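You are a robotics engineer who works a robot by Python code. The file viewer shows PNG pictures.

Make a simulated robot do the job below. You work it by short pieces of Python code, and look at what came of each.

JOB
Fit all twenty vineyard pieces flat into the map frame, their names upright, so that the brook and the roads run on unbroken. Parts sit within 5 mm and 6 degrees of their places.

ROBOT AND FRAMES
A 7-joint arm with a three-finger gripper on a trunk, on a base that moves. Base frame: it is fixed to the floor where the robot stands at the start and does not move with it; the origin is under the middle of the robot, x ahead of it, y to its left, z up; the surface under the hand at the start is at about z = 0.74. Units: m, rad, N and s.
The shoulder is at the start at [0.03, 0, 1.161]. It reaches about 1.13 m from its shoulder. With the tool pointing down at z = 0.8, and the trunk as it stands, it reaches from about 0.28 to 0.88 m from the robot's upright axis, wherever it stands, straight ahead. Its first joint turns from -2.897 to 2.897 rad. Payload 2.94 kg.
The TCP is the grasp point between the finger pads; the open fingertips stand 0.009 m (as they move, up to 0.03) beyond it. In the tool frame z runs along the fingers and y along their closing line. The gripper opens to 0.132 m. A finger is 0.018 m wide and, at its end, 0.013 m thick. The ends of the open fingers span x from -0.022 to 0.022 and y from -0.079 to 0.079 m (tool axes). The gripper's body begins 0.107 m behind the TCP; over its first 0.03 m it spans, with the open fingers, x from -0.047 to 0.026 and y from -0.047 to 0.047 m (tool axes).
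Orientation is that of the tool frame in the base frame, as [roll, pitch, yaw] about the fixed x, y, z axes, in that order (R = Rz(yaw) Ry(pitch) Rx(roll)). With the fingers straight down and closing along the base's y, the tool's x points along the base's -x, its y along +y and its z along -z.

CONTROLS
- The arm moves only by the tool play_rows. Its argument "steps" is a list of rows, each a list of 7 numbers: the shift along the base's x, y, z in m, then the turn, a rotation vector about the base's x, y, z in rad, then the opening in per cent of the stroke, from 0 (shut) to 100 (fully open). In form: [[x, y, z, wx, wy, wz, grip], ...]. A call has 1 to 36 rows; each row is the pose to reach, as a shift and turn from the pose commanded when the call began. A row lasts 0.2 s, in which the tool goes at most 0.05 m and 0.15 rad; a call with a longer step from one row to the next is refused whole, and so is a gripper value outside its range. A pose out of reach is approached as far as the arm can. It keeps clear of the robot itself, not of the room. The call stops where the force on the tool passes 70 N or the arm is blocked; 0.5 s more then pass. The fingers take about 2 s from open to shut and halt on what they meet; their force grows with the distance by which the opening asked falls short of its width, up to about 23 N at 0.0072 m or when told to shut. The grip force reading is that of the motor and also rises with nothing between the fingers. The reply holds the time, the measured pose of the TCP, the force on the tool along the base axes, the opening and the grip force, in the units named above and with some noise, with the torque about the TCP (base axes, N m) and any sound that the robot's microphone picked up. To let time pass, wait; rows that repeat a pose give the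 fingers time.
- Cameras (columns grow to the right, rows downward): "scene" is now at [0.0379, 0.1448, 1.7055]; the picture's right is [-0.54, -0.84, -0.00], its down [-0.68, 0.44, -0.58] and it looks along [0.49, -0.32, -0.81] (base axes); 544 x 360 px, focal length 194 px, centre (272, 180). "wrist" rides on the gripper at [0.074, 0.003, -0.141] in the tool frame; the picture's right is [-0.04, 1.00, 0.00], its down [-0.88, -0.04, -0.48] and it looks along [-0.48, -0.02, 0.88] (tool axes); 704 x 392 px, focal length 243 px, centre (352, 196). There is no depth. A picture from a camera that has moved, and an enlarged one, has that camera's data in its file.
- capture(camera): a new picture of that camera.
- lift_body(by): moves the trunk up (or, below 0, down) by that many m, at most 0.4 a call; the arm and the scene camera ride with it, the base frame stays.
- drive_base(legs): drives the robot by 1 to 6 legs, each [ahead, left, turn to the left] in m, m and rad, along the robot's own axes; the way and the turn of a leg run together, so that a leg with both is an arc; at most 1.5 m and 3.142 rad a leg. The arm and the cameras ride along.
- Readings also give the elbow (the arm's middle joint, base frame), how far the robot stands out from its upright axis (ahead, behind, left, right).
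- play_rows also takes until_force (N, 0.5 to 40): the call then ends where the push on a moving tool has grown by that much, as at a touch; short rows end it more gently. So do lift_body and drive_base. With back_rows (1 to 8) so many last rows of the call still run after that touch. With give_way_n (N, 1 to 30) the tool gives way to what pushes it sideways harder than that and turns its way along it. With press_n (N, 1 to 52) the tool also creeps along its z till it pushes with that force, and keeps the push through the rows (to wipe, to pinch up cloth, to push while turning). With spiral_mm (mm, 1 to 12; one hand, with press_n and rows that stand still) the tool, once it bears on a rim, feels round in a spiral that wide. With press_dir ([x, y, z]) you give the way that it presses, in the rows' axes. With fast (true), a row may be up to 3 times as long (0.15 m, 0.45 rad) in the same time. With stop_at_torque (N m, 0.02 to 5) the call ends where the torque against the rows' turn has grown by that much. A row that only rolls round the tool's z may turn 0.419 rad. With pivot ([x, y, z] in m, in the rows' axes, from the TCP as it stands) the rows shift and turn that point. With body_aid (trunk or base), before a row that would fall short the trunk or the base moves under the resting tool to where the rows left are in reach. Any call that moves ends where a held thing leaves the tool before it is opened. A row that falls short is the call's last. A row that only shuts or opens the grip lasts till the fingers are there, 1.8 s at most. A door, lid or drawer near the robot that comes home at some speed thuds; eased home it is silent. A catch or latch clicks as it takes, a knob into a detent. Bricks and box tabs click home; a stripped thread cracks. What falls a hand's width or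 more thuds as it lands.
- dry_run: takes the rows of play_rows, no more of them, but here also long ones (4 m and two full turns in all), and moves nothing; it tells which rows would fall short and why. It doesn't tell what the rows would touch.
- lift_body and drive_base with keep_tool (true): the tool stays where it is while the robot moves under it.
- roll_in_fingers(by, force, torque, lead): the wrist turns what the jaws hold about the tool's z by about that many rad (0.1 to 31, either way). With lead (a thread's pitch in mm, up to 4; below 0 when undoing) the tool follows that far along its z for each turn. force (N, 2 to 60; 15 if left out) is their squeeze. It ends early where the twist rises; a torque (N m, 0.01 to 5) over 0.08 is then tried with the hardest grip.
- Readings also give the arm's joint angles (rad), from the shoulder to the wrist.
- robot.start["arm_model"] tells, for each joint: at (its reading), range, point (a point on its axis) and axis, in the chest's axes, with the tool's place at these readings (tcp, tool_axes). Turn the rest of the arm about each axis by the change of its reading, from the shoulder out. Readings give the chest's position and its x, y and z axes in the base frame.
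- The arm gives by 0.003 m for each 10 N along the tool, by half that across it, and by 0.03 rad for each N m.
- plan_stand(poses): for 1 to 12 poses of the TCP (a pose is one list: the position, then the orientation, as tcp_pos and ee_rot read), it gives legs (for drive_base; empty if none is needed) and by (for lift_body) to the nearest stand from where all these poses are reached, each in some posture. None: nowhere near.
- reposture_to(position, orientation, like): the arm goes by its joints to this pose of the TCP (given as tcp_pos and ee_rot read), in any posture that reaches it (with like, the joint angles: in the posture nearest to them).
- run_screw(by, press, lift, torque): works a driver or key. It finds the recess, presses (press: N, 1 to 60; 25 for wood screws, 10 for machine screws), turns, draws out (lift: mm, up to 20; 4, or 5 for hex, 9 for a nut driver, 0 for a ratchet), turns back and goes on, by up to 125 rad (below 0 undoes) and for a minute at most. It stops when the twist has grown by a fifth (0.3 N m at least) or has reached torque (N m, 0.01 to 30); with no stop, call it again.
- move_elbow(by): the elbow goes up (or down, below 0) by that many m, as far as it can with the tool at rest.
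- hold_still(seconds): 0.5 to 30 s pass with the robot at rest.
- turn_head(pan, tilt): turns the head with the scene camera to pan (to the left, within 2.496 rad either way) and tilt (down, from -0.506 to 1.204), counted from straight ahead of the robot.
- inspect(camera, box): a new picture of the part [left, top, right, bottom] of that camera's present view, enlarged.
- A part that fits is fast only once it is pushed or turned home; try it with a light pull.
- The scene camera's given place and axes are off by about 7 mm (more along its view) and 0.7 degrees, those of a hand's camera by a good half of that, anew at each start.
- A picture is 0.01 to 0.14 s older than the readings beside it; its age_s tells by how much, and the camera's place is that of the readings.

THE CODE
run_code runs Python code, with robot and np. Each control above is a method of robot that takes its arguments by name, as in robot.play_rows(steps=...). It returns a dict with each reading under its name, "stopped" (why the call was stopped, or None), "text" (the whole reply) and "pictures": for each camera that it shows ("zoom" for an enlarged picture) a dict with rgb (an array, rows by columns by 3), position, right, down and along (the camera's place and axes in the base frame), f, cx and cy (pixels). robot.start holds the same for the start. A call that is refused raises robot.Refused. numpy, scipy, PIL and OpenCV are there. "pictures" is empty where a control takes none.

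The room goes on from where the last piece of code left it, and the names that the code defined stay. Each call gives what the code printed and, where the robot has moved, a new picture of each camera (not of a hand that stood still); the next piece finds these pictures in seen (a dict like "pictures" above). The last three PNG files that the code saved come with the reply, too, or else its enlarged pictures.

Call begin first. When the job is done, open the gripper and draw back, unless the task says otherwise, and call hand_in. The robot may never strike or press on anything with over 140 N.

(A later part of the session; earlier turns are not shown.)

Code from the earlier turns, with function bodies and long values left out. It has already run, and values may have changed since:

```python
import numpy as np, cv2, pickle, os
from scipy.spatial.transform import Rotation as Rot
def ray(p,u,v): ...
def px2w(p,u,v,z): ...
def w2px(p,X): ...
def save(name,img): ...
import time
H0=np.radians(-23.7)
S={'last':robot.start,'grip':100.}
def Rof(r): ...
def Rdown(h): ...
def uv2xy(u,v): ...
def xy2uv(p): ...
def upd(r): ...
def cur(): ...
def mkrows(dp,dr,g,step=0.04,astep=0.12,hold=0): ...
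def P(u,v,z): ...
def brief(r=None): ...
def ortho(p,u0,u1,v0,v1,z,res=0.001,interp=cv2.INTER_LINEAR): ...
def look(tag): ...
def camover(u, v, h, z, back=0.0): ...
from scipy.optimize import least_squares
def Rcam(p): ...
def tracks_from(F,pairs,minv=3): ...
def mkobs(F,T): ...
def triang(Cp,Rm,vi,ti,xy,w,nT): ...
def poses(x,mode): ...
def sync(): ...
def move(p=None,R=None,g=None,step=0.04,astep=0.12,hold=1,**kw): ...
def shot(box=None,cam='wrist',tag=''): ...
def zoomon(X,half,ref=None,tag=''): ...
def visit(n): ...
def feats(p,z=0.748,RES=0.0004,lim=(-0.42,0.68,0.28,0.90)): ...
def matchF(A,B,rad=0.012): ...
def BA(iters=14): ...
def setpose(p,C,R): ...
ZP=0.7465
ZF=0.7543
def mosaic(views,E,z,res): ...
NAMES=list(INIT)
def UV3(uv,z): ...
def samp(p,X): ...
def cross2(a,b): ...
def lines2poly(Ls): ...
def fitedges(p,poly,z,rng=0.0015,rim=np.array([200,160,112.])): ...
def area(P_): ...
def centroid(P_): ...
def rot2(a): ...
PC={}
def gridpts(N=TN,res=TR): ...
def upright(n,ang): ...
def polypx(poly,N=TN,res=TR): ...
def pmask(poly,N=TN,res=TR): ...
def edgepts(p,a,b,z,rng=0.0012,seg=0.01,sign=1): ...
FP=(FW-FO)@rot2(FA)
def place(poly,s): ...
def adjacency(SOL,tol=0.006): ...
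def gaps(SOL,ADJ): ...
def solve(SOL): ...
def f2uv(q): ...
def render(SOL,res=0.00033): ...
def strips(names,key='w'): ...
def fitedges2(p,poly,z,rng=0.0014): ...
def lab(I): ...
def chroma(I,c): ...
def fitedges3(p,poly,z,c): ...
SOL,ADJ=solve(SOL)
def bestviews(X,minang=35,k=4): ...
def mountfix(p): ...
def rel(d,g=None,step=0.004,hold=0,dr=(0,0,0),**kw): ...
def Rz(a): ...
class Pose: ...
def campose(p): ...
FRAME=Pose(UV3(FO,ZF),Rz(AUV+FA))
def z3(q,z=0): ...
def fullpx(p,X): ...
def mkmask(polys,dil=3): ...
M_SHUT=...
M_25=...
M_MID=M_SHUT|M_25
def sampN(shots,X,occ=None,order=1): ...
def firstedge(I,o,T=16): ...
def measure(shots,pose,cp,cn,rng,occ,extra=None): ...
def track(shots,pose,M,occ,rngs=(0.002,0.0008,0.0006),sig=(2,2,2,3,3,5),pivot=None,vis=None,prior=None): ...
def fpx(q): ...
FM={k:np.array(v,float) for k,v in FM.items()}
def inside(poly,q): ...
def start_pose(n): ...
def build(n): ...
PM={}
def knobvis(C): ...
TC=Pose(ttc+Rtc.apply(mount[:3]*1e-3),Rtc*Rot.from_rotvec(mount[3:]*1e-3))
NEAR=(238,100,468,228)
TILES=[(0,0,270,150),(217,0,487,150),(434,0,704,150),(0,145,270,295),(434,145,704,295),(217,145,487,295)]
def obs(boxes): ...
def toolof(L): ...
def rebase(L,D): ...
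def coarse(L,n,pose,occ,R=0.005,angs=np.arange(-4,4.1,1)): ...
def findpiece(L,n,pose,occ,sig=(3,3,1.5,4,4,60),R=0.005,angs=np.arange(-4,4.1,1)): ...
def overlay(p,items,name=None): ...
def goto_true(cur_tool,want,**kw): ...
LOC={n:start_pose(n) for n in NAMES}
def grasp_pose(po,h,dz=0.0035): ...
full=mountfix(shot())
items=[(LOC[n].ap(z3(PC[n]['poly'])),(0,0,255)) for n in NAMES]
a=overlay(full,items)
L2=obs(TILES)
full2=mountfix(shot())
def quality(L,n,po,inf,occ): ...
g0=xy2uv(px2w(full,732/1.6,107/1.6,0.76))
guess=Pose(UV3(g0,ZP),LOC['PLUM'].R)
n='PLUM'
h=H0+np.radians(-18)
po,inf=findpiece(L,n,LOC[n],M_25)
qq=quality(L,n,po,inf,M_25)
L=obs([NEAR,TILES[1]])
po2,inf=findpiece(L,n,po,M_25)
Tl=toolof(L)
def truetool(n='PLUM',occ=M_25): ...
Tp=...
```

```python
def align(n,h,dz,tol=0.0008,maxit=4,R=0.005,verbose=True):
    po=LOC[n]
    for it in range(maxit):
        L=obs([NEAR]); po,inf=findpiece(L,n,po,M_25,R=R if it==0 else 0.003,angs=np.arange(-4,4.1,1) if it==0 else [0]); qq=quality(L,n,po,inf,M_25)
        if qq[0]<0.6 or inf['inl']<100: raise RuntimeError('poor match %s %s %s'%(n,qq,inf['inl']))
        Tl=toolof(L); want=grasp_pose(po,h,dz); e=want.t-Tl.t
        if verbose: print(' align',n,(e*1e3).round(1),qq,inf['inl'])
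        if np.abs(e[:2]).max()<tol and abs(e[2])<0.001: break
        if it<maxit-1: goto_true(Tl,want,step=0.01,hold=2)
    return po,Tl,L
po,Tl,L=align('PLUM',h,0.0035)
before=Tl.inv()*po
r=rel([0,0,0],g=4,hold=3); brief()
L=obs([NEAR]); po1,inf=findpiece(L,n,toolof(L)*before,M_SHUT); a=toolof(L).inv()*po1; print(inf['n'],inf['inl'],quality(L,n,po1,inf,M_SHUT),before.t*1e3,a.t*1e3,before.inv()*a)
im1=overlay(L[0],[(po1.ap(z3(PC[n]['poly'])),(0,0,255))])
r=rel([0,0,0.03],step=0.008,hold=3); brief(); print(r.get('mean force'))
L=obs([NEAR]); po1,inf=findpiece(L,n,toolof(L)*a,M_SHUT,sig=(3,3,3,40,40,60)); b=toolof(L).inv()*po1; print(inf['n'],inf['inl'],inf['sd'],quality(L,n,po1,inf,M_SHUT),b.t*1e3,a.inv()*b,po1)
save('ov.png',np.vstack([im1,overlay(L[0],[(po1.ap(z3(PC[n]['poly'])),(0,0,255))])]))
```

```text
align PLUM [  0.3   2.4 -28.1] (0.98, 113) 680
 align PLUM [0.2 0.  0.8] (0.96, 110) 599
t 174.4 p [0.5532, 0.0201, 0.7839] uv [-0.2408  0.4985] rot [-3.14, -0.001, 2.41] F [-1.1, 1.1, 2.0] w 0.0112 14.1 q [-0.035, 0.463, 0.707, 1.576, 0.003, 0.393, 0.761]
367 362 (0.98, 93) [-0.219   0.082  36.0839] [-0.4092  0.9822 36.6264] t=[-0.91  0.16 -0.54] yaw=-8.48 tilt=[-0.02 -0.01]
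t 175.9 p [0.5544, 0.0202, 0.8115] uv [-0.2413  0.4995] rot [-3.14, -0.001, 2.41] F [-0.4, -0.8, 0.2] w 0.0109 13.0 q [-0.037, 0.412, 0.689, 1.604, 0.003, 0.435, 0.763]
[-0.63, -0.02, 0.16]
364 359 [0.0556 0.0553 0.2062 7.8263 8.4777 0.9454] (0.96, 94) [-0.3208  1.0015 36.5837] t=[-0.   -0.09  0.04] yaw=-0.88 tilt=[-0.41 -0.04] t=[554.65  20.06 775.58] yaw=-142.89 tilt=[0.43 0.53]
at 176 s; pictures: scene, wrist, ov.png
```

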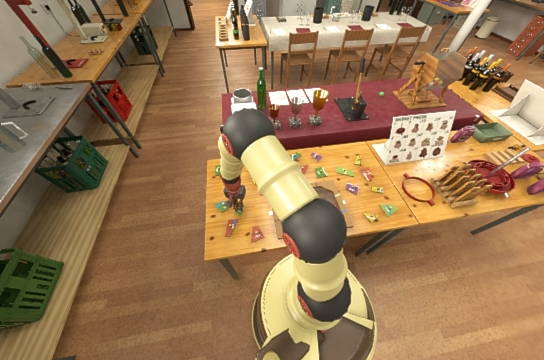

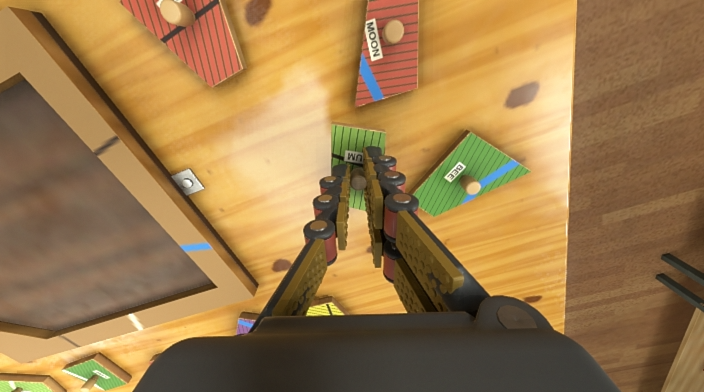

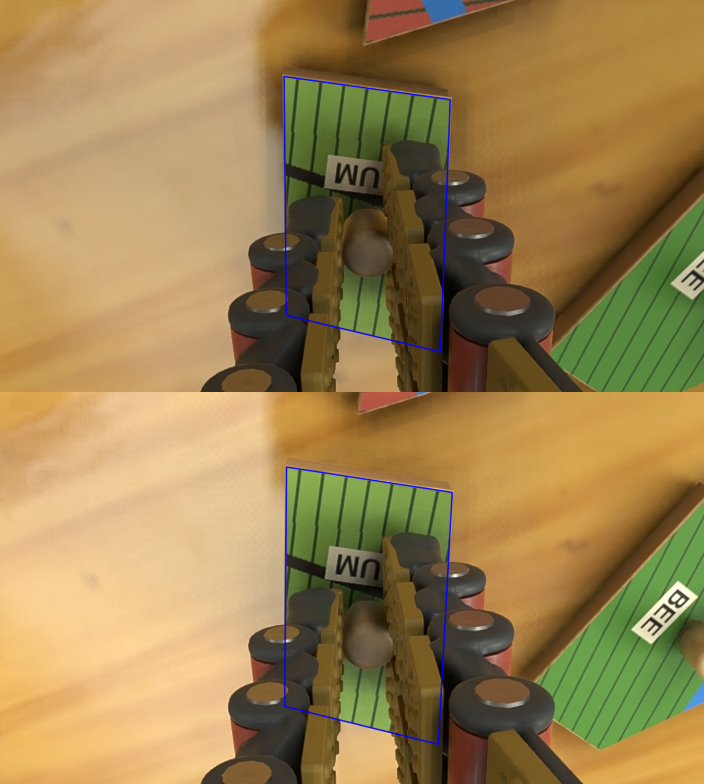

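```python
KN=np.array([-0.0004,0.001])
HELD={'n':'PLUM','in':b}
PLACED={}
def target(n,dz=0.): return FRAME*Pose([*SOL[n][:2],dz],Rz(SOL[n][2]))
def locframe(L,occ,pivot,first=0.0025):
    fp_,inf=track(L,FRAME,FM,occ,rngs=(first,0.001,0.0006),sig=(2.5,2.5,2.5,2.5,2.5,4),pivot=pivot)
    return rebase(L,FRAME*fp_.inv()),inf
def see(R=0.003,angs=(-2,-1,0,1,2),occ=M_SHUT,sig=(2,2,1,12,12,50)):
    n=HELD['n']; L=obs([NEAR]+TILES); L,fi=locframe(L,occ,target(n).t); Tl=toolof(L)
    po,inf=findpiece(L,n,Tl*HELD['in'],occ,sig=sig,R=R,angs=angs); qq=quality(L,n,po,inf,occ)
    if qq[0]<0.55 or inf['inl']<80 or fi['inl']<100: 
        overlay(L[0],[(po.ap(z3(PC[n]['poly'])),(0,0,255))],'ov.png'); raise RuntimeError('poor match %s %s %s %s'%(n,qq,inf['inl'],fi['inl']))
    HELD['in']=Tl.inv()*po
    e=target(n).inv()*po; V_=z3(PC[n]['poly']); ve=e.ap(V_)-V_
    return dict(L=L,Tl=Tl,po=po,e=e,vmax=np.linalg.norm(ve[:,:2],axis=1).max(),zlo=ve[:,2].min(),zhi=ve[:,2].max(),fi=fi,inf=inf,qq=qq)
def say(s,tag=''): print(' ',tag,s['e'],'vmax %.2f'%(s['vmax']*1e3),'fr',s['fi']['inl'],s['fi']['sd'][:3].round(2),'pc',s['inf']['inl'],s['qq'][0],'F',S['last'].get('mean force'))
def correct(s,dz,gain=1.,level=True,**kw):
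    n=HELD['n']; want=target(n,dz); po=s['po']; dr=(want.R*po.R.inv()).as_rotvec()
    if not level: dr[:2]=0
    dr=dr*gain; d=(want.t-po.t)*[gain,gain,1]
    arm=s['Tl'].t-po.t
    return rel(d+Rot.from_rotvec(dr).apply(arm)-arm,dr=dr,**kw)
def show(s,name='ov.png'):
    n=HELD['n']; it=[(target(n).ap(z3(PC[n]['poly'])),(255,255,255)),(s['po'].ap(z3(PC[n]['poly'])),(0,0,255)),(FRAME.ap(z3(FP)),(255,0,0))]
    return overlay(s['L'][0],it,name)
def carry(n):
    want=target(n,0.06)*HELD['in'].inv()
    move([*S['cp'][:2],0.855],step=0.03,hold=0)
    move([*want.t[:2],0.855],want.R,hold=0)
    move(want.t-[0,0,0.015],step=0.02,hold=2)
carry('PLUM'); brief()
s=see(R=0.004,angs=np.arange(-6,6.1,1)); say(s)
correct(s,0.0145,step=0.008,hold=2); s=see(); say(s)
for i in range(3):
    correct(s,0.0145,gain=0.8,hold=2); s=see(R=0); say(s)
show(s);
```

```text
t 181.0 p [0.2925, -0.2918, 0.8358] uv [0.1496 0.3851] rot [3.14, -0.002, 2.926] F [0.2, -0.2, -0.4] w 0.0109 13.5 q [0.841, 0.14, 0.798, 1.925, 0.002, 0.279, -0.63]
   t=[ 2.35 -0.61 44.7 ] yaw=-1.61 tilt=[-0.28 -0.18] vmax 3.38 fr 1021 [0.02 0.04 0.03] pc 364 0.96 F [0.04, -0.17, -0.81]
   t=[-0.18  0.2  13.84] yaw=-0.03 tilt=[ 0.17 -0.28] vmax 0.29 fr 961 [0.02 0.04 0.03] pc 364 0.95 F [0.04, -0.26, -0.87]
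   t=[-0.8   0.54 14.86] yaw=-0.06 tilt=[0.33 0.32] vmax 1.00 fr 949 [0.02 0.04 0.03] pc 366 0.97 F [-0.01, -0.02, -0.57]
   t=[-0.48  0.58 14.33] yaw=-0.09 tilt=[ 0.29 -0.13] vmax 0.81 fr 947 [0.02 0.04 0.03] pc 365 0.96 F [0.01, -0.04, 0.04]
   t=[-0.11  0.74 14.65] yaw=-0.11 tilt=[-0.18  0.02] vmax 0.80 fr 945 [0.02 0.04 0.03] pc 365 0.96 F [0.19, 0.2, -0.24]
at 185 s; pictures: scene, wrist, ov.png
```

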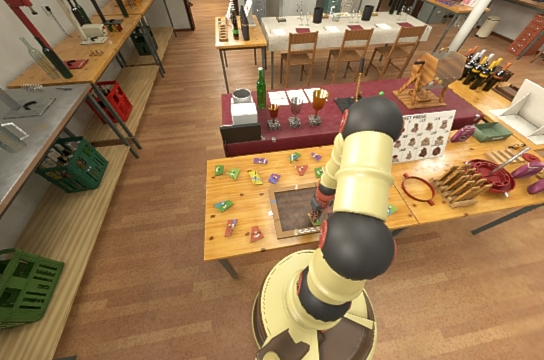

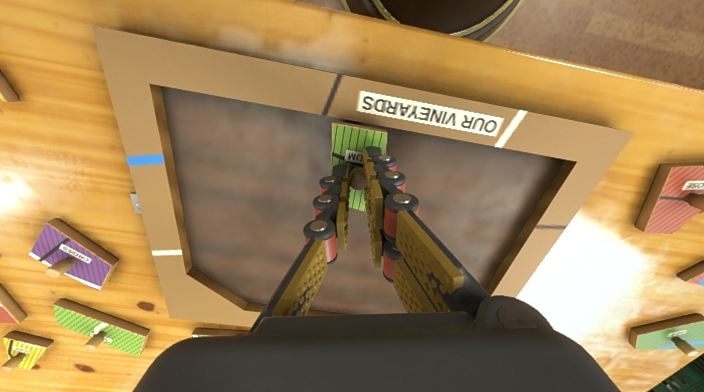

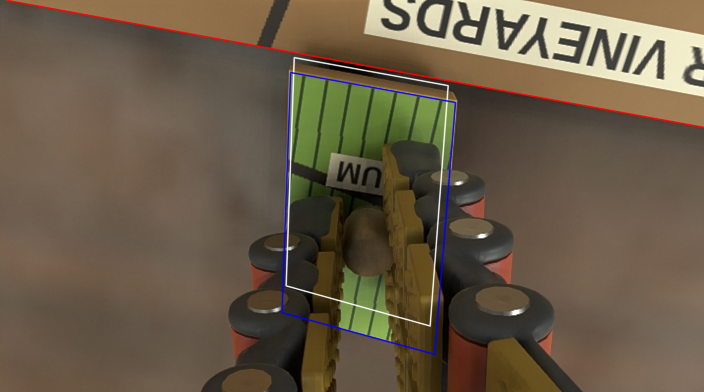

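```python
for i in range(4):
    if s['vmax']<0.00035: break
    correct(s,0.0145,gain=0.8,level=False,hold=2); s=see(R=0); say(s)
r=rel([0,0,-0.006],step=0.002,hold=2,until_force=3); s=see(R=0); say(s,'in')
r=rel([0,0,-0.006],step=0.002,hold=2,until_force=3); s=see(R=0); say(s,'in')
show(s);
```

```text
t=[ 0.04 -0.19 13.92] yaw=-0.12 tilt=[-0.17  0.05] vmax 0.25 fr 947 [0.02 0.04 0.03] pc 366 0.97 F [-0.11, 0.06, -0.37]
  in t=[ 1.04 -0.76  8.76] yaw=-0.09 tilt=[-0.14 -0.14] vmax 1.35 fr 934 [0.02 0.04 0.03] pc 365 0.97 F [1.16, -0.08, -0.3]
  in t=[ 0.3  -0.77  3.43] yaw=-0.08 tilt=[-0.16 -0.05] vmax 0.87 fr 928 [0.02 0.04 0.03] pc 366 0.95 F [1.1, -0.42, 0.04]
at 188 s; pictures: scene, wrist, ov.png
```

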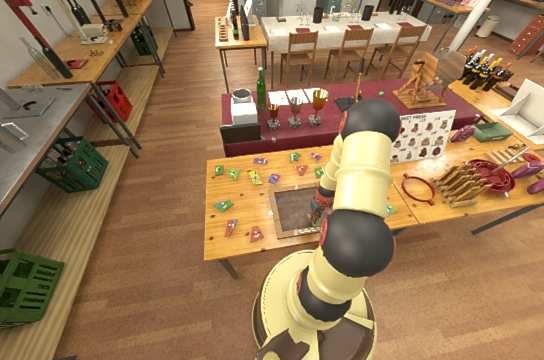

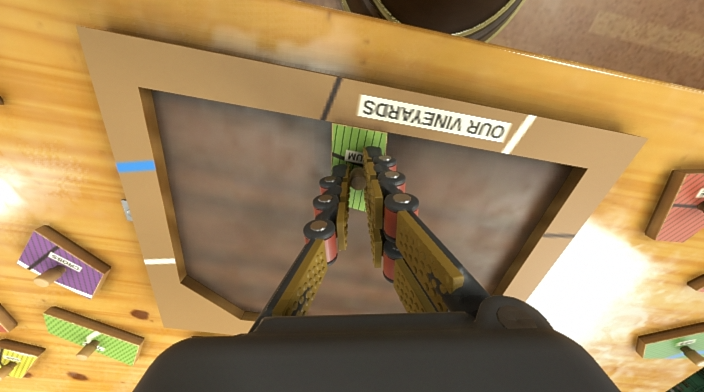

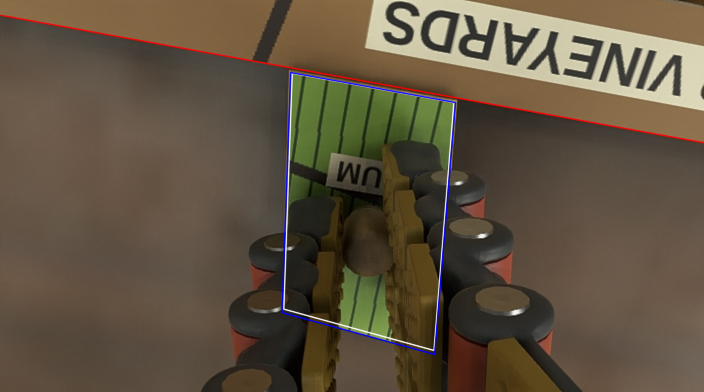

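```python
correct(s,0.0012,gain=0.6,level=False,hold=2); s=see(R=0); say(s)
for i in range(3):
    if s['vmax']<0.00035: break
    correct(s,s['e'].t[2],gain=0.6,level=False,hold=2); s=see(R=0); say(s)
for i in range(6):
    r=rel([0,0,-0.0007],hold=3); s=see(R=0); say(s,'dn'); print(HELD['in'].t*1e3)
    if r['mean force'][2]>1.2: break
```

```text
t=[ 0.48 -0.69  1.08] yaw=-0.14 tilt=[-0.1   0.03] vmax 0.92 fr 931 [0.02 0.04 0.02] pc 365 0.96 F [0.31, -0.09, -0.13]
   t=[-0.11  0.7   1.42] yaw=0.35 tilt=[-0.07  0.07] vmax 0.86 fr 947 [0.02 0.04 0.02] pc 368 0.96 F [0.29, 0.02, -0.36]
   t=[-0.07 -0.55  0.72] yaw=0.32 tilt=[-0.05  0.07] vmax 0.75 fr 927 [0.02 0.04 0.02] pc 368 0.97 F [0.16, -0.06, -0.43]
   t=[ 0.17 -0.39  1.06] yaw=-0.19 tilt=[-0.04  0.16] vmax 0.53 fr 936 [0.02 0.04 0.02] pc 369 0.97 F [-0.56, -0.05, -0.45]
  dn t=[ 0.4  -0.29  0.47] yaw=-0.23 tilt=[-0.02  0.1 ] vmax 0.63 fr 932 [0.02 0.04 0.02] pc 367 0.97 F [0.11, -0.2, 0.5]
[-0.3038  0.9885 36.5387]
  dn t=[ 0.38 -0.29  0.44] yaw=-0.24 tilt=[-0.04  0.08] vmax 0.63 fr 934 [0.02 0.04 0.02] pc 368 0.97 F [-0.23, 0.27, 0.29]
[-0.3122  0.9903 36.5641]
  dn t=[-0.05 -0.09  0.23] yaw=-0.74 tilt=[ 0.03 -0.27] vmax 0.64 fr 943 [0.02 0.04 0.02] pc 366 0.97 F [0.35, 1.14, 3.37]
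[-0.2915  0.978  36.4984]
at 194 s; pictures: scene, wrist, 614_zoom.png, 615_zoom.png, 616_zoom.png
```

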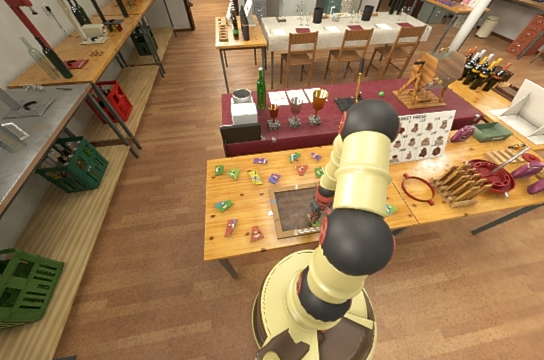

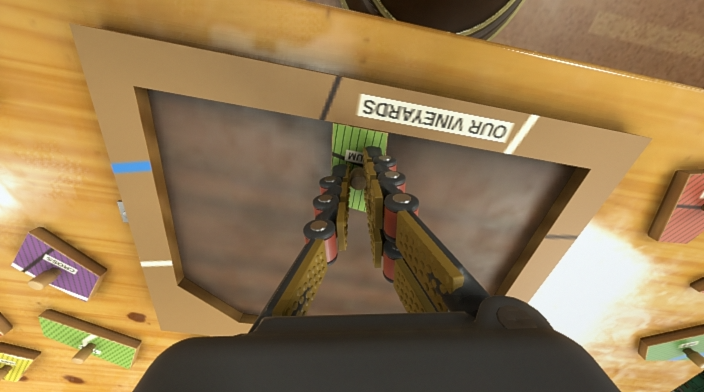

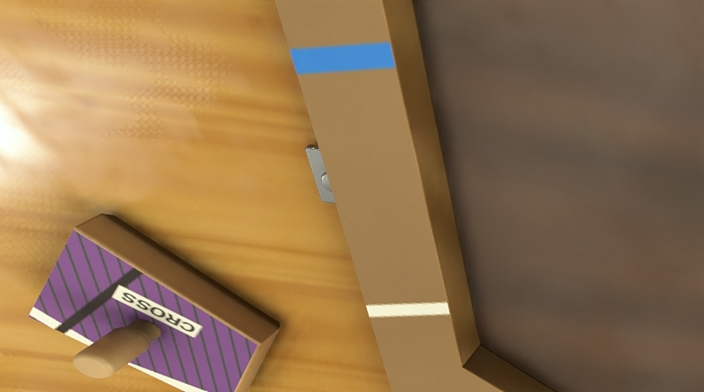

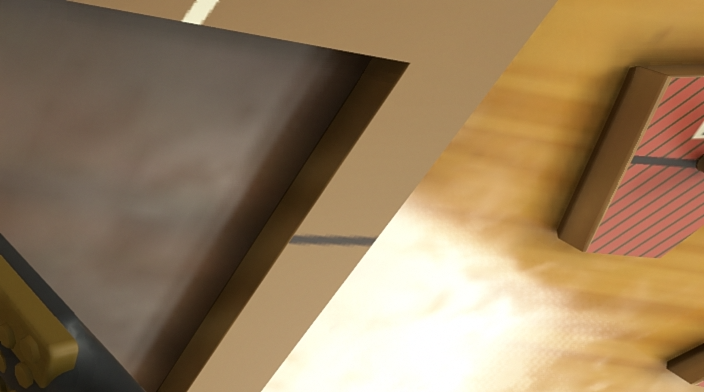

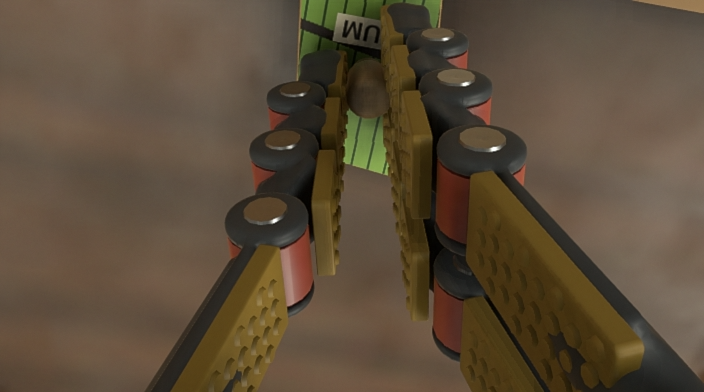

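```python
r=rel([0,0,0.0004],dr=[0,0,np.radians(0.5)],hold=3); s=see(R=0); say(s)
def seeplaced(n,occ=M_25,guess=None,R=0.003,angs=np.arange(-3,3.1,1),L=None):
    if L is None: L=obs([NEAR]+TILES); L,fi=locframe(L,occ,target(n).t)
    po,inf=findpiece(L,n,guess or target(n,0.0003),occ,sig=(2,2,1,10,10,50),R=R,angs=angs); qq=quality(L,n,po,inf,occ)
    e=target(n).inv()*po; V_=z3(PC[n]['poly']); ve=e.ap(V_)-V_
    return dict(L=L,Tl=toolof(L),po=po,e=e,vmax=np.linalg.norm(ve[:,:2],axis=1).max(),inf=inf,qq=qq)
r=rel([0,0,0],g=15,hold=3); brief()
s=seeplaced('PLUM',M_MID); print(s['e'],s['vmax'],s['qq'],s['inf']['inl'])
r=rel([0,0,0.03],step=0.006,hold=2)
s=seeplaced('PLUM',M_MID); print(s['e'],s['vmax'],s['qq'],s['inf']['inl'])
PLACED['PLUM']=s['po']; LOC['PLUM']=s['po']; show(s);
```

```text
t=[0.26 0.04 0.26] yaw=-0.56 tilt=[-0.   -0.33] vmax 0.68 fr 930 [0.02 0.04 0.02] pc 362 0.97 F [-0.2, 0.44, 2.39]
t 196.1 p [0.2926, -0.2887, 0.7912] uv [0.1467 0.384 ] rot [3.136, -0.013, 2.966] F [-0.2, -0.4, 0.2] w 0.0202 0.1 q [0.834, 0.236, 0.841, 1.866, -0.01, 0.206, -0.648]
t=[ 0.36 -0.4   0.25] yaw=-0.55 tilt=[ 0.03 -0.31] 0.0008680706807605385 (0.97, 92) 345
t=[ 0.31 -0.47  0.42] yaw=-0.58 tilt=[-0.23 -0.59] 0.000891287773285856 (0.98, 99) 461
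at 198 s; pictures: scene, wrist, ov.png
```

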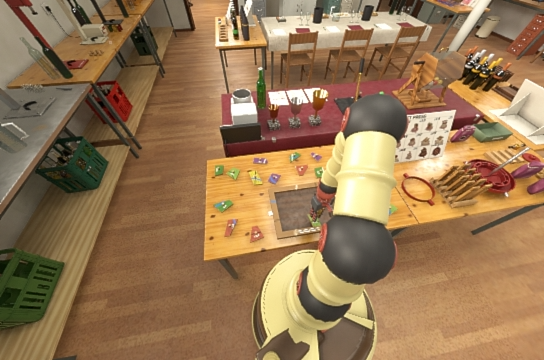

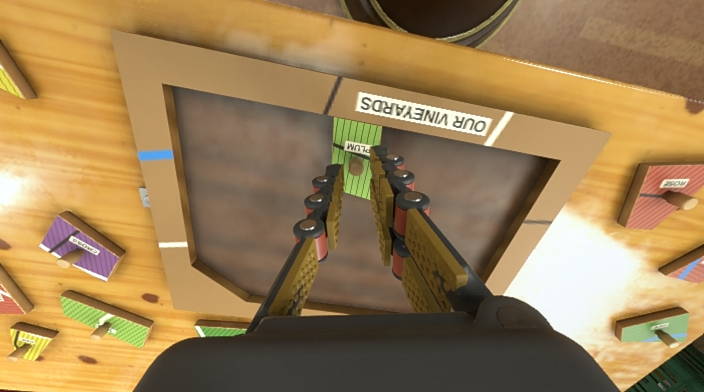

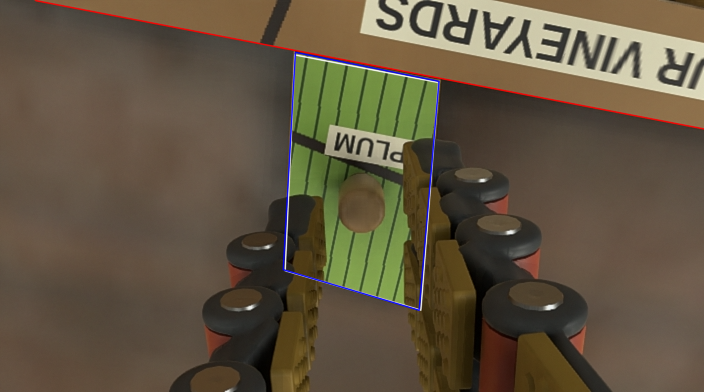

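```python
p1=shot([587,160,704,226]); p2=shot([30,210,147,276])
save('side.png',cv2.resize(np.vstack([p1['rgb'],p2['rgb']]),None,fx=2,fy=2,interpolation=cv2.INTER_CUBIC))
L=[mountfix(p1)]; 
for p,n in((p1,'ROSE'),(p2,'CROSS')):
    p=setpose(p,s['L'][0]['position'],Rcam(s['L'][0]))
    print(n,[ (w2px(p,LOC[n].ap(z3(PC[n]['poly'],dz)))*2).round().tolist() for dz in(0,-0.012)])
```

```text
ROSE [[[1705.0, 55.0], [779.0, 77.0], [482.0, 801.0], [779.0, 829.0]], [[1506.0, 4.0], [621.0, 26.0], [354.0, 728.0], [640.0, 755.0]]]
CROSS [[[1061.0, 574.0], [330.0, 71.0], [108.0, 443.0], [904.0, 860.0]], [[1163.0, 491.0], [471.0, -0.0], [248.0, 363.0], [1005.0, 772.0]]]
at 198 s; pictures: side.png
```

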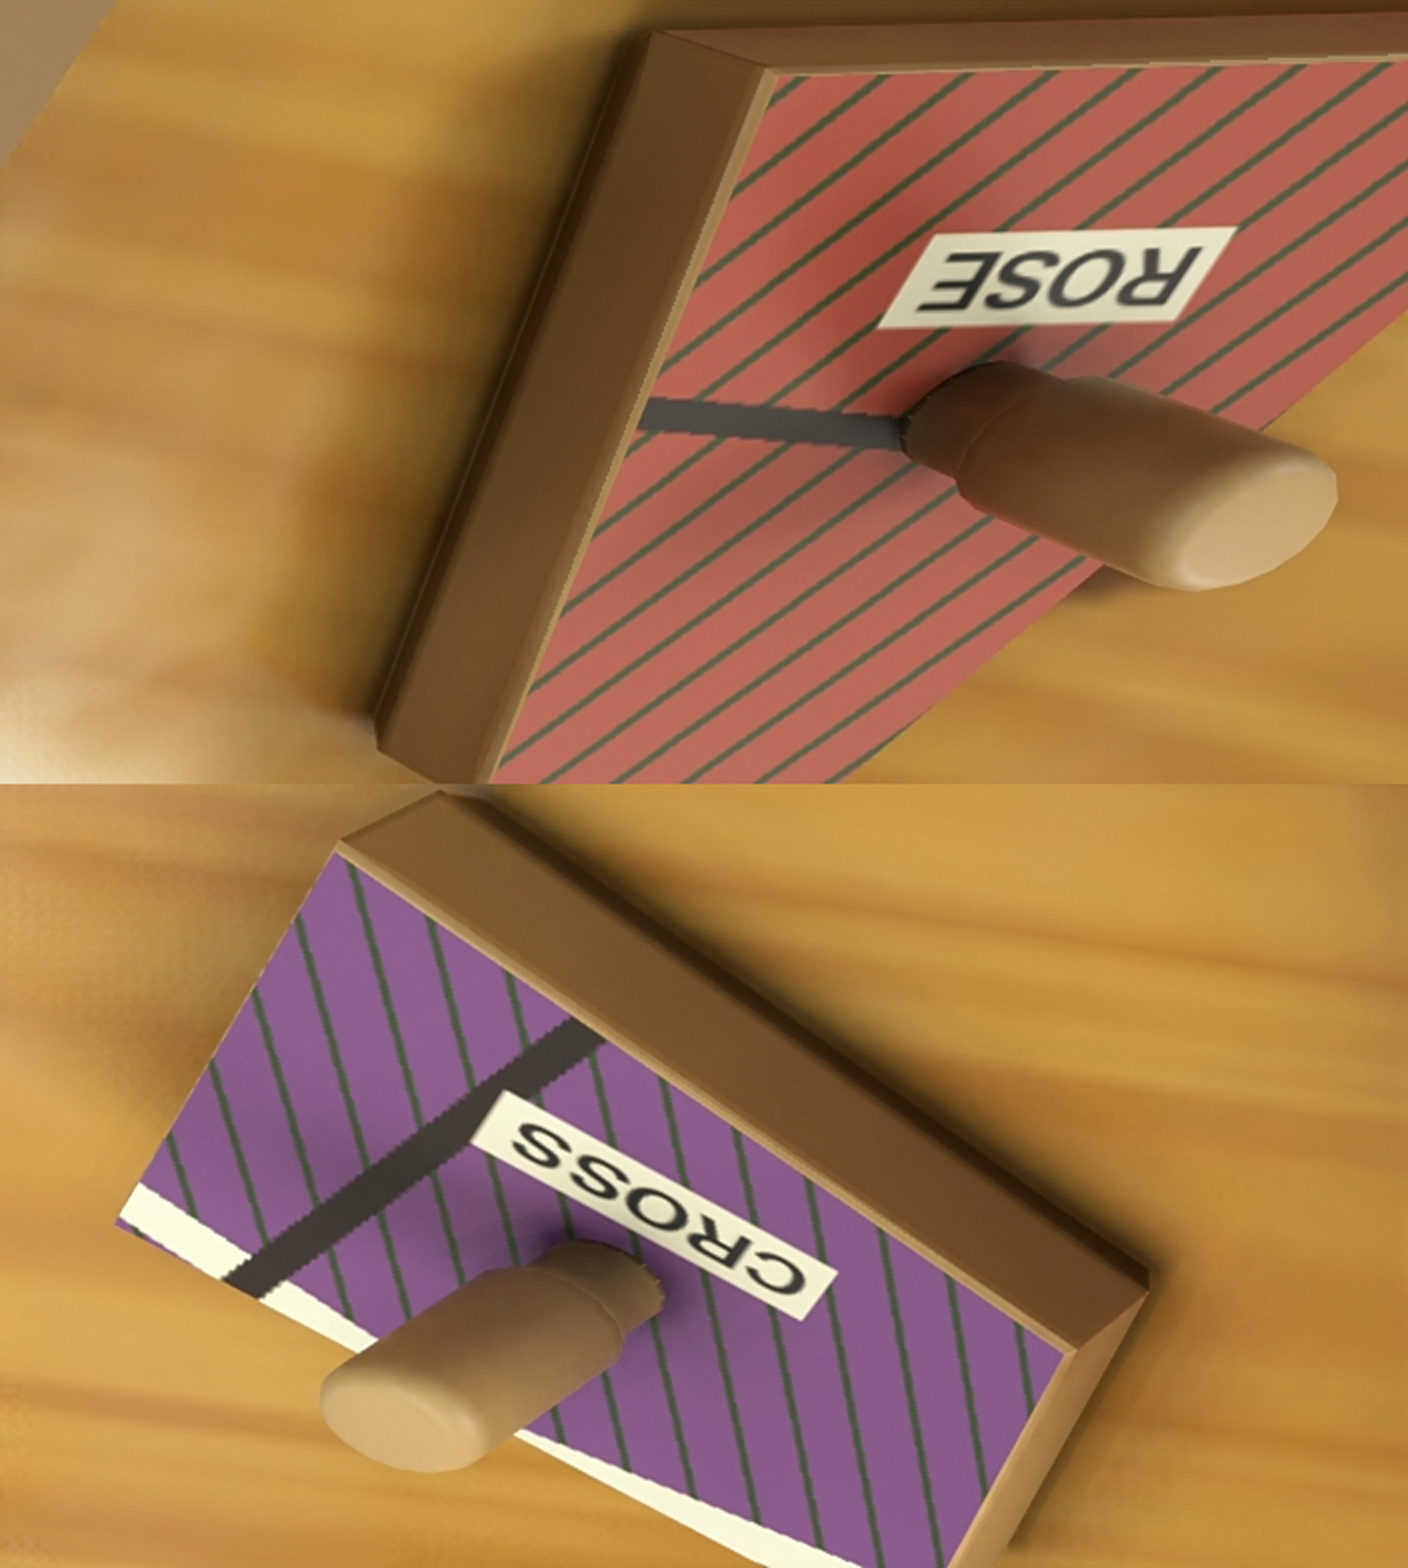

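```python
NOM={n:SOL[n].copy() for n in NAMES}
def nom(n,dz=0.): return FRAME*Pose([*NOM[n][:2],dz],Rz(0))
def as3(po): e=FRAME.inv()*po; return np.array([e.t[0],e.t[1],e.yaw()])
def replan():
    free=[n for n in NAMES if n not in PLACED]; fixed={n:as3(PLACED[n]) for n in PLACED}
    if not free: return
    isF=np.array([a[2]=='F' for a in ADJ]); sc=np.array([1e-3,1e-3,0.02])
    def mk(x): return {**fixed,**{n:NOM[n]+v*sc for n,v in zip(free,x.reshape(-1,3))}}
    def f(x): 
        g=gaps(mk(x),ADJ)-np.where(isF,0.45,0.7)[:,None]
        return np.r_[(np.exp(-g/1.2)*np.where(isF,0.7,1)[:,None]).ravel(),0.03*x]
    s_=least_squares(f,np.zeros(3*len(free)),max_nfev=12); new=mk(s_.x)
    for n in free: SOL[n]=new[n]
def wrap(a): return (a+np.pi)%(2*np.pi)-np.pi
def base(): return np.array(S['last']['robot x, y, heading'])
def bearing(xy): b=base(); return np.arctan2(xy[1]-b[1],xy[0]-b[0])
def knobclear(xy,h,others,w=0.025):
    if not len(others): return 1.
    q=Rdown(h).inv().apply(z3(np.array(others)-xy))[:,:2]; out=1
    for x0,x1,y0,y1 in((-.010,.010,-w/2-.017,0),(-.023,.023,0,w/2+.017)):
        d=np.hypot(np.maximum(0,np.maximum(x0-q[:,0],q[:,0]-x1)),np.maximum(0,np.maximum(y0-q[:,1],q[:,1]-y1)))-0.006; out=min(out,d.min())
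    return out
def choose(n,verbose=True):
    tg=target(n); dy=wrap(tg.yaw()-LOC[n].yaw()); best=None; others=[PLACED[m].t[:2] for m in PLACED if m!=n]
    for hp in H0+np.radians(np.arange(-180,180,10)):
        hk=hp-dy; a,b=wrap(hk-bearing(LOC[n].t)),wrap(hp-bearing(tg.t))
        if abs(a)>2.7 or abs(b)>2.45: continue
        cl=min(knobclear(tg.t[:2],hp+d,others,0.02) for d in(-.26,0,.26))
        if n in PLACED: cl=min(cl,knobclear(LOC[n].t[:2],hk,others))
        Tl=grasp_pose(tg,hp); cam=Tl*TC; M=cam.R.as_matrix(); p=dict(position=cam.t,right=M[:,0],down=M[:,1],along=M[:,2])
        def visible(X):
            q=np.rint(fullpx(p,X)).astype(int); ok=(q[:,0]>0)&(q[:,0]<703)&(q[:,1]>0)&(q[:,1]<295)&((X-cam.t)@M[:,2]>0.02)
            return ok&~M_SHUT[np.clip(q[:,1],0,391),np.clip(q[:,0],0,703)]
        m=PM[n]; k=visible(tg.ap(z3(m['p'])))&(m['bd']>0); J=np.c_[m['n'][k],cross2(m['p'][k],m['n'][k])/0.04]
        ev=np.linalg.eigvalsh(J.T@J)[0]
        k=visible(FRAME.ap(z3(FM['p']))); J=np.c_[FM['n'][k],cross2(FM['p'][k]-SOL[n][:2],FM['n'][k])/0.2]; ef=np.linalg.eigvalsh(J.T@J)[0]
        sc=min(cl,0.006)*1000+min(ev,15)/5+min(ef,120)/30-0.5*abs(b)-0.2*abs(a)
        if best is None or sc>best[0]: best=(sc,hk,hp,cl,ev,ef,a,b)
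    if verbose: print(n,'heading rel',np.degrees(best[6:]).round(),'clear %.1f ev %.1f ef %.0f'%(best[3]*1e3,best[4],best[5]))
    return best[1]
ZTRAV=0.855
def pick(n,h=None,R=0.006):
    replan()
    if h is None: h=choose(n)
    if S['cp'][2]<ZTRAV-0.005: move([*S['cp'][:2],ZTRAV],step=0.03,hold=0)
    g=grasp_pose(LOC[n],h)
    move([*g.t[:2],ZTRAV],g.R,g=19,hold=0); 
    assert np.linalg.norm(S['cp'][:2]-g.t[:2])<0.008,'not reached'
    move([*g.t[:2],g.t[2]+0.03],g.R,step=0.02,hold=2)
    po,Tl,L=align(n,h,0.0035,R=R,verbose=False); before=Tl.inv()*po
    assert np.linalg.norm(before.t[:2]-KN)<0.002 and abs(before.t[2]-0.0369)<0.002,before.t
    r=rel([0,0,0],g=4,hold=3)
    assert 0.008<r['gripper_width']<0.0135,r['gripper_width']
    PLACED.pop(n,None)
    r=rel([0,0,0.025],step=0.006,hold=2)
    L=obs([NEAR]); Tl=toolof(L); po,inf=findpiece(L,n,Tl*Pose([*KN,before.t[2]],before.R),M_SHUT,sig=(3,3,2,20,20,60),R=0.003,angs=np.arange(-24,24.1,1.5)); qq=quality(L,n,po,inf,M_SHUT)
    HELD['n']=n; HELD['in']=Tl.inv()*po; print(' picked',n,'w',r['gripper_width'],'in-hand change',before.inv()*HELD['in'],qq,inf['inl'])
    if qq[0]<0.6: overlay(L[0],[(po.ap(z3(PC[n]['poly'])),(0,0,255))],'ov.png'); raise RuntimeError('poor in-hand match')
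def hover(dz=0.0145,tol=0.0005,s=None):
    if s is None:
        s=see(R=0.004,angs=np.arange(-6,6.1,1)); correct(s,dz,step=0.008,hold=2,level=np.abs(s['po'].tilt()).max()>0.7); s=see()
    for i in range(6):
        if s['vmax']<tol and abs(s['e'].t[2]-dz)<0.0012: break
        correct(s,dz,gain=0.8 if i==0 else 0.55,level=False,hold=2); s=see(R=0)
    say(s,'hover'); return s
def insert(s):
    for dz in(0.0095,0.005,0.001):
        r=correct(s,dz,gain=0.5,level=False,step=0.002,hold=2,until_force=5); s=see(R=0); say(s,'in')
        if r['stopped'] and s['e'].t[2]>0.002: return s,False
    return s,True
def settle(s,tol=0.00045):
    for i in range(3):
        if s['vmax']<tol: break
        correct(s,0.0008,gain=0.55,level=False,hold=2); s=see(R=0)
    for i in range(5):
        if s['e'].t[2]<0.00055: break
        r=rel([0,0,-max(0.0005,s['e'].t[2]-0.0003)],hold=3); s=see(R=0)
        if r['mean force'][2]>3: break
    say(s,'down'); return s
def survey(L,names,occ,verbose=True):
    out={}
    for m in names:
        s_=seeplaced(m,occ,guess=PLACED[m],R=0.003,angs=[-2,-1,0,1,2],L=L)
        if s_['qq'][0]>0.55 and s_['qq'][1]>60 and s_['inf']['inl']>250:
            PLACED[m]=LOC[m]=s_['po']; out[m]=s_
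    if verbose: print('  '+' | '.join('%s %s %.1f'%(m,((nom(m).inv()*PLACED[m]).t*1e3).round(1),np.degrees((nom(m).inv()*PLACED[m]).yaw())) for m in out))
    return out
def release(s):
    n=HELD['n']; assert s['e'].t[2]<0.0012,'not down'
    rel([0,0,0],g=15,hold=3); rel([0,0,0.024],step=0.006,hold=0); move(S['cp']+[0,0,0.04],step=0.02,hold=2)
    PLACED[n]=LOC[n]=s['po']; HELD['n']=None
    L=obs([(232,60,472,194)]+TILES); L,fi=locframe(L,M_MID,target(n).t)
    out=survey(L,[m for m in PLACED if np.linalg.norm(PLACED[m].t-PLACED[n].t)<0.125],M_MID)
    overlay(L[0],[(PLACED[m].ap(z3(PC[m]['poly'])),(0,0,255)) for m in out],'ov.png')
    assert n in out,'placed piece not seen'
def place():
    n=HELD['n']; carry(n); s=hover(); assert s['vmax']<0.0009
    s,ok=insert(s); assert ok,'blocked'
    s=settle(s); release(s); return s
t0=time.time(); pick('ROSE'); s=place(); print(time.time()-t0)
```

```text
Traceback (most recent call last):
  File "code37", line 44, in pick
    replan()
    ~~~~~~^^
  File "code37", line 13, in replan
    s_=least_squares(f,np.zeros(3*len(free)),max_nfev=12); new=mk(s_.x)
  File "code37", line 11, in f
    g=gaps(mk(x),ADJ)-np.where(isF,0.45,0.7)[:,None]
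      ~~~~^^^^^^^^^^^
  File "code18", line 42, in gaps
    A=place(PC[n]['poly'],SOL[n]); B=FP[::-1] if m=='F' else place(PC[m]['poly'],SOL[m])
TypeError: place() takes 0 positional arguments but 2 were given
at 198 s; pictures: none, as the robot has not moved
```

```python
putin=place
def place(poly,s): return poly@rot2(s[2]).T+s[:2]
t0=time.time(); pick('ROSE'); print({n:((SOL[n]-NOM[n])*[1e3,1e3,57.3]).round(1).tolist() for n in NAMES}); s=putin(); print(time.time()-t0)
```

```text
ROSE heading rel [-43. -16.] clear 14.2 ev 24.0 ef 245
 picked ROSE w 0.0105 in-hand change t=[-0.69 -0.15  0.44] yaw=-5.35 tilt=[-0.24  0.16] (0.95, 102) 439
{'HARE': [-0.4, 0.2, 0.1], 'SUN': [0.2, -0.2, -0.0], 'PLUM': [0.0, 0.0, 0.0], 'BEE': [0.1, -0.4, -0.0], 'MOON': [0.4, -0.7, -0.1], 'ROSE': [0.3, -0.5, -0.0], 'LIME': [-0.0, -0.2, 0.4], 'WELL': [-0.0, 0.0, 0.2], 'STONE': [-0.3, 0.1, 0.1], 'CROSS': [0.2, -0.1, 0.2], 'HILL': [-0.3, 0.6, -0.2], 'OAK': [0.4, 0.1, 0.0], 'MILL': [0.1, 0.5, -0.1], 'SAND': [0.4, -0.5, 0.0], 'BROOK': [0.4, 0.3, 0.0], 'LARK': [-0.1, -0.0, 0.4], 'FOX': [0.4, -0.3, 0.1], 'OWL': [-0.3, -0.4, 0.0], 'CLAY': [-0.4, -0.3, 0.0], 'CHAPEL': [-0.4, 0.4, -0.1]}
  hover t=[-0.47 -0.09 13.66] yaw=0.02 tilt=[-0.08  0.11] vmax 0.50 fr 899 [0.02 0.03 0.04] pc 442 0.94 F [0.23, 0.17, -0.75]
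  in t=[-0.76  0.69 10.55] yaw=-0.01 tilt=[-0.05  0.12] vmax 1.03 fr 893 [0.02 0.03 0.03] pc 442 0.94 F [-0.12, -0.07, -0.79]
  in t=[-0.31  0.23  4.89] yaw=-0.03 tilt=[-0.04  0.08] vmax 0.41 fr 862 [0.02 0.03 0.03] pc 442 0.94 F [-0.31, 0.05, -0.26]
  in t=[-0.16 -0.29  1.72] yaw=-0.03 tilt=[-0.14 -0.01] vmax 0.35 fr 868 [0.02 0.03 0.03] pc 440 0.94 F [0.38, 0.16, -0.74]
  down t=[0.19 0.61 0.34] yaw=-0.09 tilt=[-0.14  0.02] vmax 0.69 fr 861 [0.02 0.03 0.03] pc 440 0.94 F [-0.19, 0.38, 0.67]
  PLUM [ 0.  -0.5  0.9] -0.0 | ROSE [0.6 0.3 0.3] -0.2
105.97998905181885
at 221 s; pictures: scene, wrist, ov.png
```

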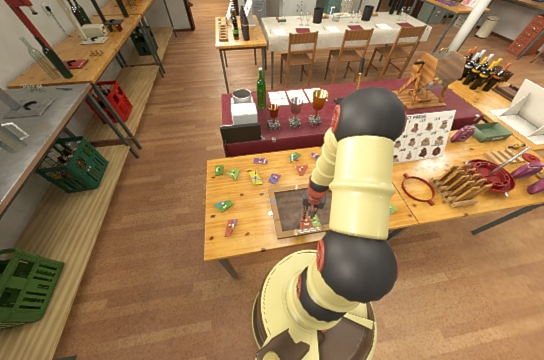

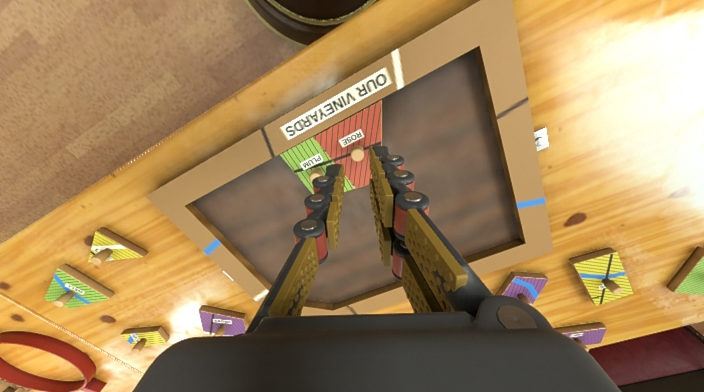

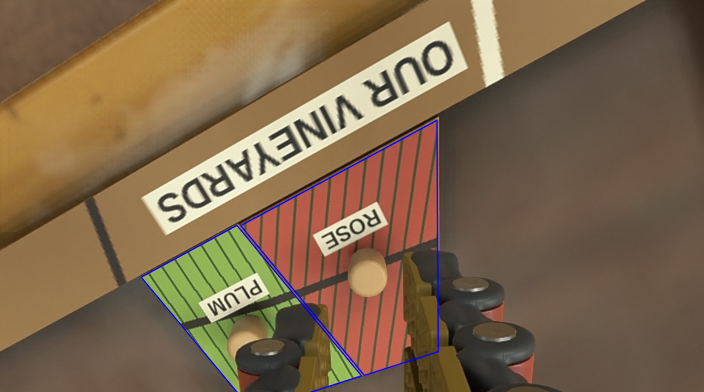

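```python
def survey(L,names,occ,verbose=True):
    out={}
    for m in names:
        s_=seeplaced(m,occ,guess=PLACED[m],R=0.003,angs=[-2,-1,0,1,2],L=L)
        if s_['qq'][0]>0.55 and s_['qq'][1]>60 and s_['inf']['inl']>250:
            po=s_['po']; s_['z']=po.t[2]-ZF
            if abs(s_['z']-0.0003)<0.0012 and np.abs(po.tilt()).max()<1.5:
                c=L[0]['position']; t=c+(po.t-c)*(ZF+0.0003-c[2])/(po.t[2]-c[2])
                po,_=findpiece(L,m,Pose(t,Rz(po.yaw())),occ,sig=(2,2,0.03,0.5,0.5,50),R=0)
            else: print('  NOT FLAT?',m,s_['e'])
            PLACED[m]=LOC[m]=po; out[m]=s_
    if verbose: print('  '+' | '.join('%s %s %.1fdeg z%.1f'%(m,((nom(m).inv()*PLACED[m]).t*1e3)[:2].round(1),np.degrees((nom(m).inv()*PLACED[m]).yaw()),out[m]['z']*1e3) for m in out))
    return out
for n in ('BEE','SUN'):
    pick(n); s=putin()
```

```text
BEE heading rel [ 3. 34.] clear 74.6 ev 28.0 ef 128
 picked BEE w 0.0114 in-hand change t=[ 0.37 -0.07 -0.42] yaw=-0.75 tilt=[-0.13  0.01] (0.97, 159) 485
  hover t=[-0.32 -0.   14.15] yaw=-0.15 tilt=[-0.25 -0.19] vmax 0.41 fr 765 [0.02 0.04 0.07] pc 488 0.97 F [0.8, -0.19, -0.89]
  in t=[ 0.1  -0.72  9.66] yaw=0.23 tilt=[-0.25 -0.15] vmax 0.89 fr 706 [0.02 0.04 0.07] pc 485 0.97 F [0.15, 0.14, -0.18]
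  in t=[-0.11 -0.27  4.77] yaw=0.08 tilt=[-0.17 -0.09] vmax 0.37 fr 706 [0.02 0.04 0.06] pc 489 0.97 F [-0.21, 0.08, -0.49]
  in t=[ 0.29 -0.18  0.7 ] yaw=0.08 tilt=[-0.15 -0.09] vmax 0.40 fr 698 [0.02 0.03 0.06] pc 489 0.98 F [-0.08, 0.28, -0.73]
  down t=[ 0.54 -0.24  0.53] yaw=-0.01 tilt=[-0.32  0.25] vmax 0.60 fr 697 [0.02 0.03 0.06] pc 484 0.97 F [0.13, -0.08, 0.2]
  PLUM [ 0.5 -0.3] -0.2deg z0.7 | BEE [-0.  -0.4] -0.5deg z-0.2
SUN heading rel [146.  -5.] clear 8.1 ev 23.3 ef 159
 picked SUN w 0.0101 in-hand change t=[-0.12 -0.53  0.72] yaw=-5.62 tilt=[-0.2   0.27] (0.95, 88) 423
  hover t=[ 0.66  0.1  15.59] yaw=0.11 tilt=[ 0.13 -0.44] vmax 0.78 fr 805 [0.02 0.04 0.04] pc 425 0.99 F [0.28, 0.23, -0.57]
  in t=[-0.1  -0.06  8.57] yaw=0.11 tilt=[ 0.23 -0.34] vmax 0.25 fr 745 [0.02 0.04 0.04] pc 424 0.98 F [0.11, 0.16, -0.71]
  in t=[0.36 0.2  5.05] yaw=-0.43 tilt=[ 0.24 -0.22] vmax 0.90 fr 693 [0.02 0.05 0.04] pc 426 0.99 F [-0.28, -0.4, -0.72]
  in t=[-0.16  0.54  0.66] yaw=0.06 tilt=[ 0.29 -0.08] vmax 0.60 fr 681 [0.02 0.05 0.04] pc 428 0.99 F [-0.34, -0.1, -0.52]
  down t=[ 0.43 -0.62  0.33] yaw=0.15 tilt=[ 0.22 -0.22] vmax 0.88 fr 672 [0.03 0.06 0.04] pc 432 0.98 F [2.84, -0.39, 0.86]
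  PLUM [ 0.3 -0.3] -0.3deg z0.5 | ROSE [0.7 0.3] -0.2deg z0.6 | BEE [ 0.  -0.3] -0.3deg z-0.0 | SUN [ 0.4 -0.8] 0.1deg z0.1
at 284 s; pictures: scene, wrist, ov.png
```

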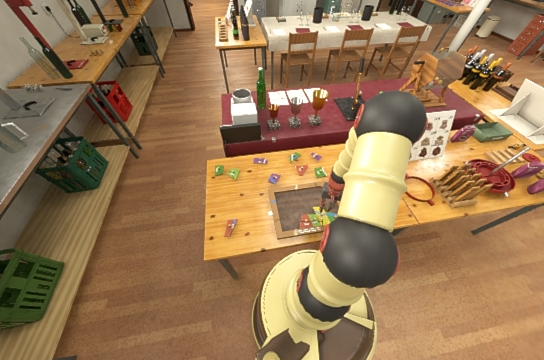

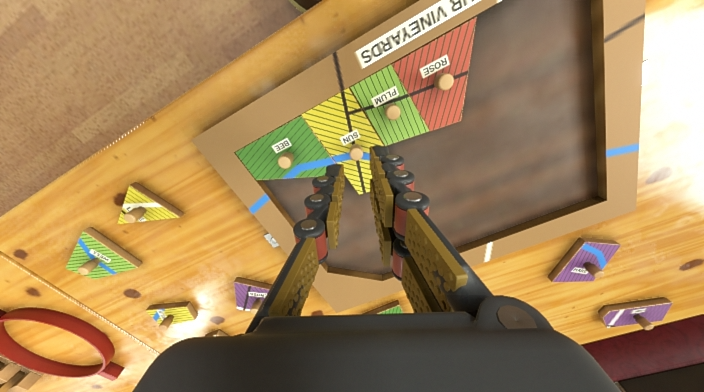

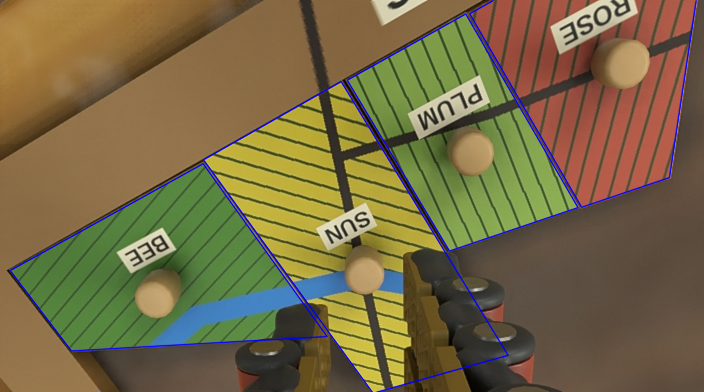

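```python
for n in ('MOON','SAND'):
    pick(n); s=putin()
```

```text
MOON heading rel [30. 12.] clear 16.5 ev 39.3 ef 113
 picked MOON w 0.0106 in-hand change t=[ 0.48  0.18 -0.17] yaw=1.48 tilt=[-0.18 -0.27] (0.96, 150) 328
  hover t=[ 0.12 -0.09 14.14] yaw=0.03 tilt=[0.03 0.27] vmax 0.16 fr 398 [0.03 0.04 0.08] pc 322 0.94 F [0.1, 0.1, -0.46]
  in t=[-0.68  0.51  9.8 ] yaw=0.02 tilt=[0.07 0.3 ] vmax 0.86 fr 406 [0.03 0.05 0.07] pc 323 0.95 F [-0.41, 0.29, -0.42]
  in t=[-1.4   0.06  5.59] yaw=0.04 tilt=[0.07 0.31] vmax 1.42 fr 408 [0.03 0.05 0.07] pc 321 0.95 F [-0.32, -0.24, -0.34]
  in t=[-0.79 -0.53  0.43] yaw=0.09 tilt=[-0.02  0.21] vmax 1.03 fr 420 [0.03 0.04 0.07] pc 315 0.93 F [0.73, 0.16, -0.27]
  down t=[0.02 0.67 0.49] yaw=-0.42 tilt=[-0.05  0.3 ] vmax 1.07 fr 410 [0.03 0.04 0.07] pc 311 0.94 F [0.11, 1.08, 0.35]
  BEE [-0.2 -0.8] -0.0deg z-0.0 | SUN [-0.1 -0.7] 0.5deg z0.0 | MOON [0.5 0.1] -0.7deg z0.1
SAND heading rel [-34.  59.] clear 11.1 ev 32.5 ef 148
 picked SAND w 0.0104 in-hand change t=[-0.53 -0.39  1.16] yaw=3.03 tilt=[0.19 0.12] (1.0, 134) 394
  hover t=[ 0.02  0.16 14.24] yaw=0.06 tilt=[-0.15 -0.16] vmax 0.21 fr 711 [0.03 0.03 0.04] pc 393 1.0 F [0.4, -0.13, -0.12]
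  in t=[0.17 0.48 9.82] yaw=0.06 tilt=[-0.17 -0.11] vmax 0.56 fr 700 [0.03 0.03 0.04] pc 394 1.0 F [0.36, -0.1, -0.17]
  in t=[ 0.35 -0.51  5.2 ] yaw=0.24 tilt=[-0.21 -0.08] vmax 0.81 fr 675 [0.03 0.02 0.04] pc 393 1.0 F [0.32, 0.3, -1.07]
  in t=[ 0.38 -0.08  1.23] yaw=0.23 tilt=[-0.22 -0.02] vmax 0.54 fr 631 [0.03 0.03 0.04] pc 399 1.0 F [0.77, 1.04, 0.04]
  down t=[0.16 0.53 0.51] yaw=-0.13 tilt=[-0.19  0.06] vmax 0.65 fr 632 [0.03 0.03 0.04] pc 398 1.0 F [0.09, 0.37, -0.14]
  BEE [-0.1 -0.8] -0.0deg z-0.0 | SUN [-0.  -0.7] 0.5deg z0.2 | MOON [ 0.6 -0.1] -0.4deg z0.3 | SAND [ 0.8 -0.2] 0.1deg z0.2
at 338 s; pictures: scene, wrist, ov.png
```

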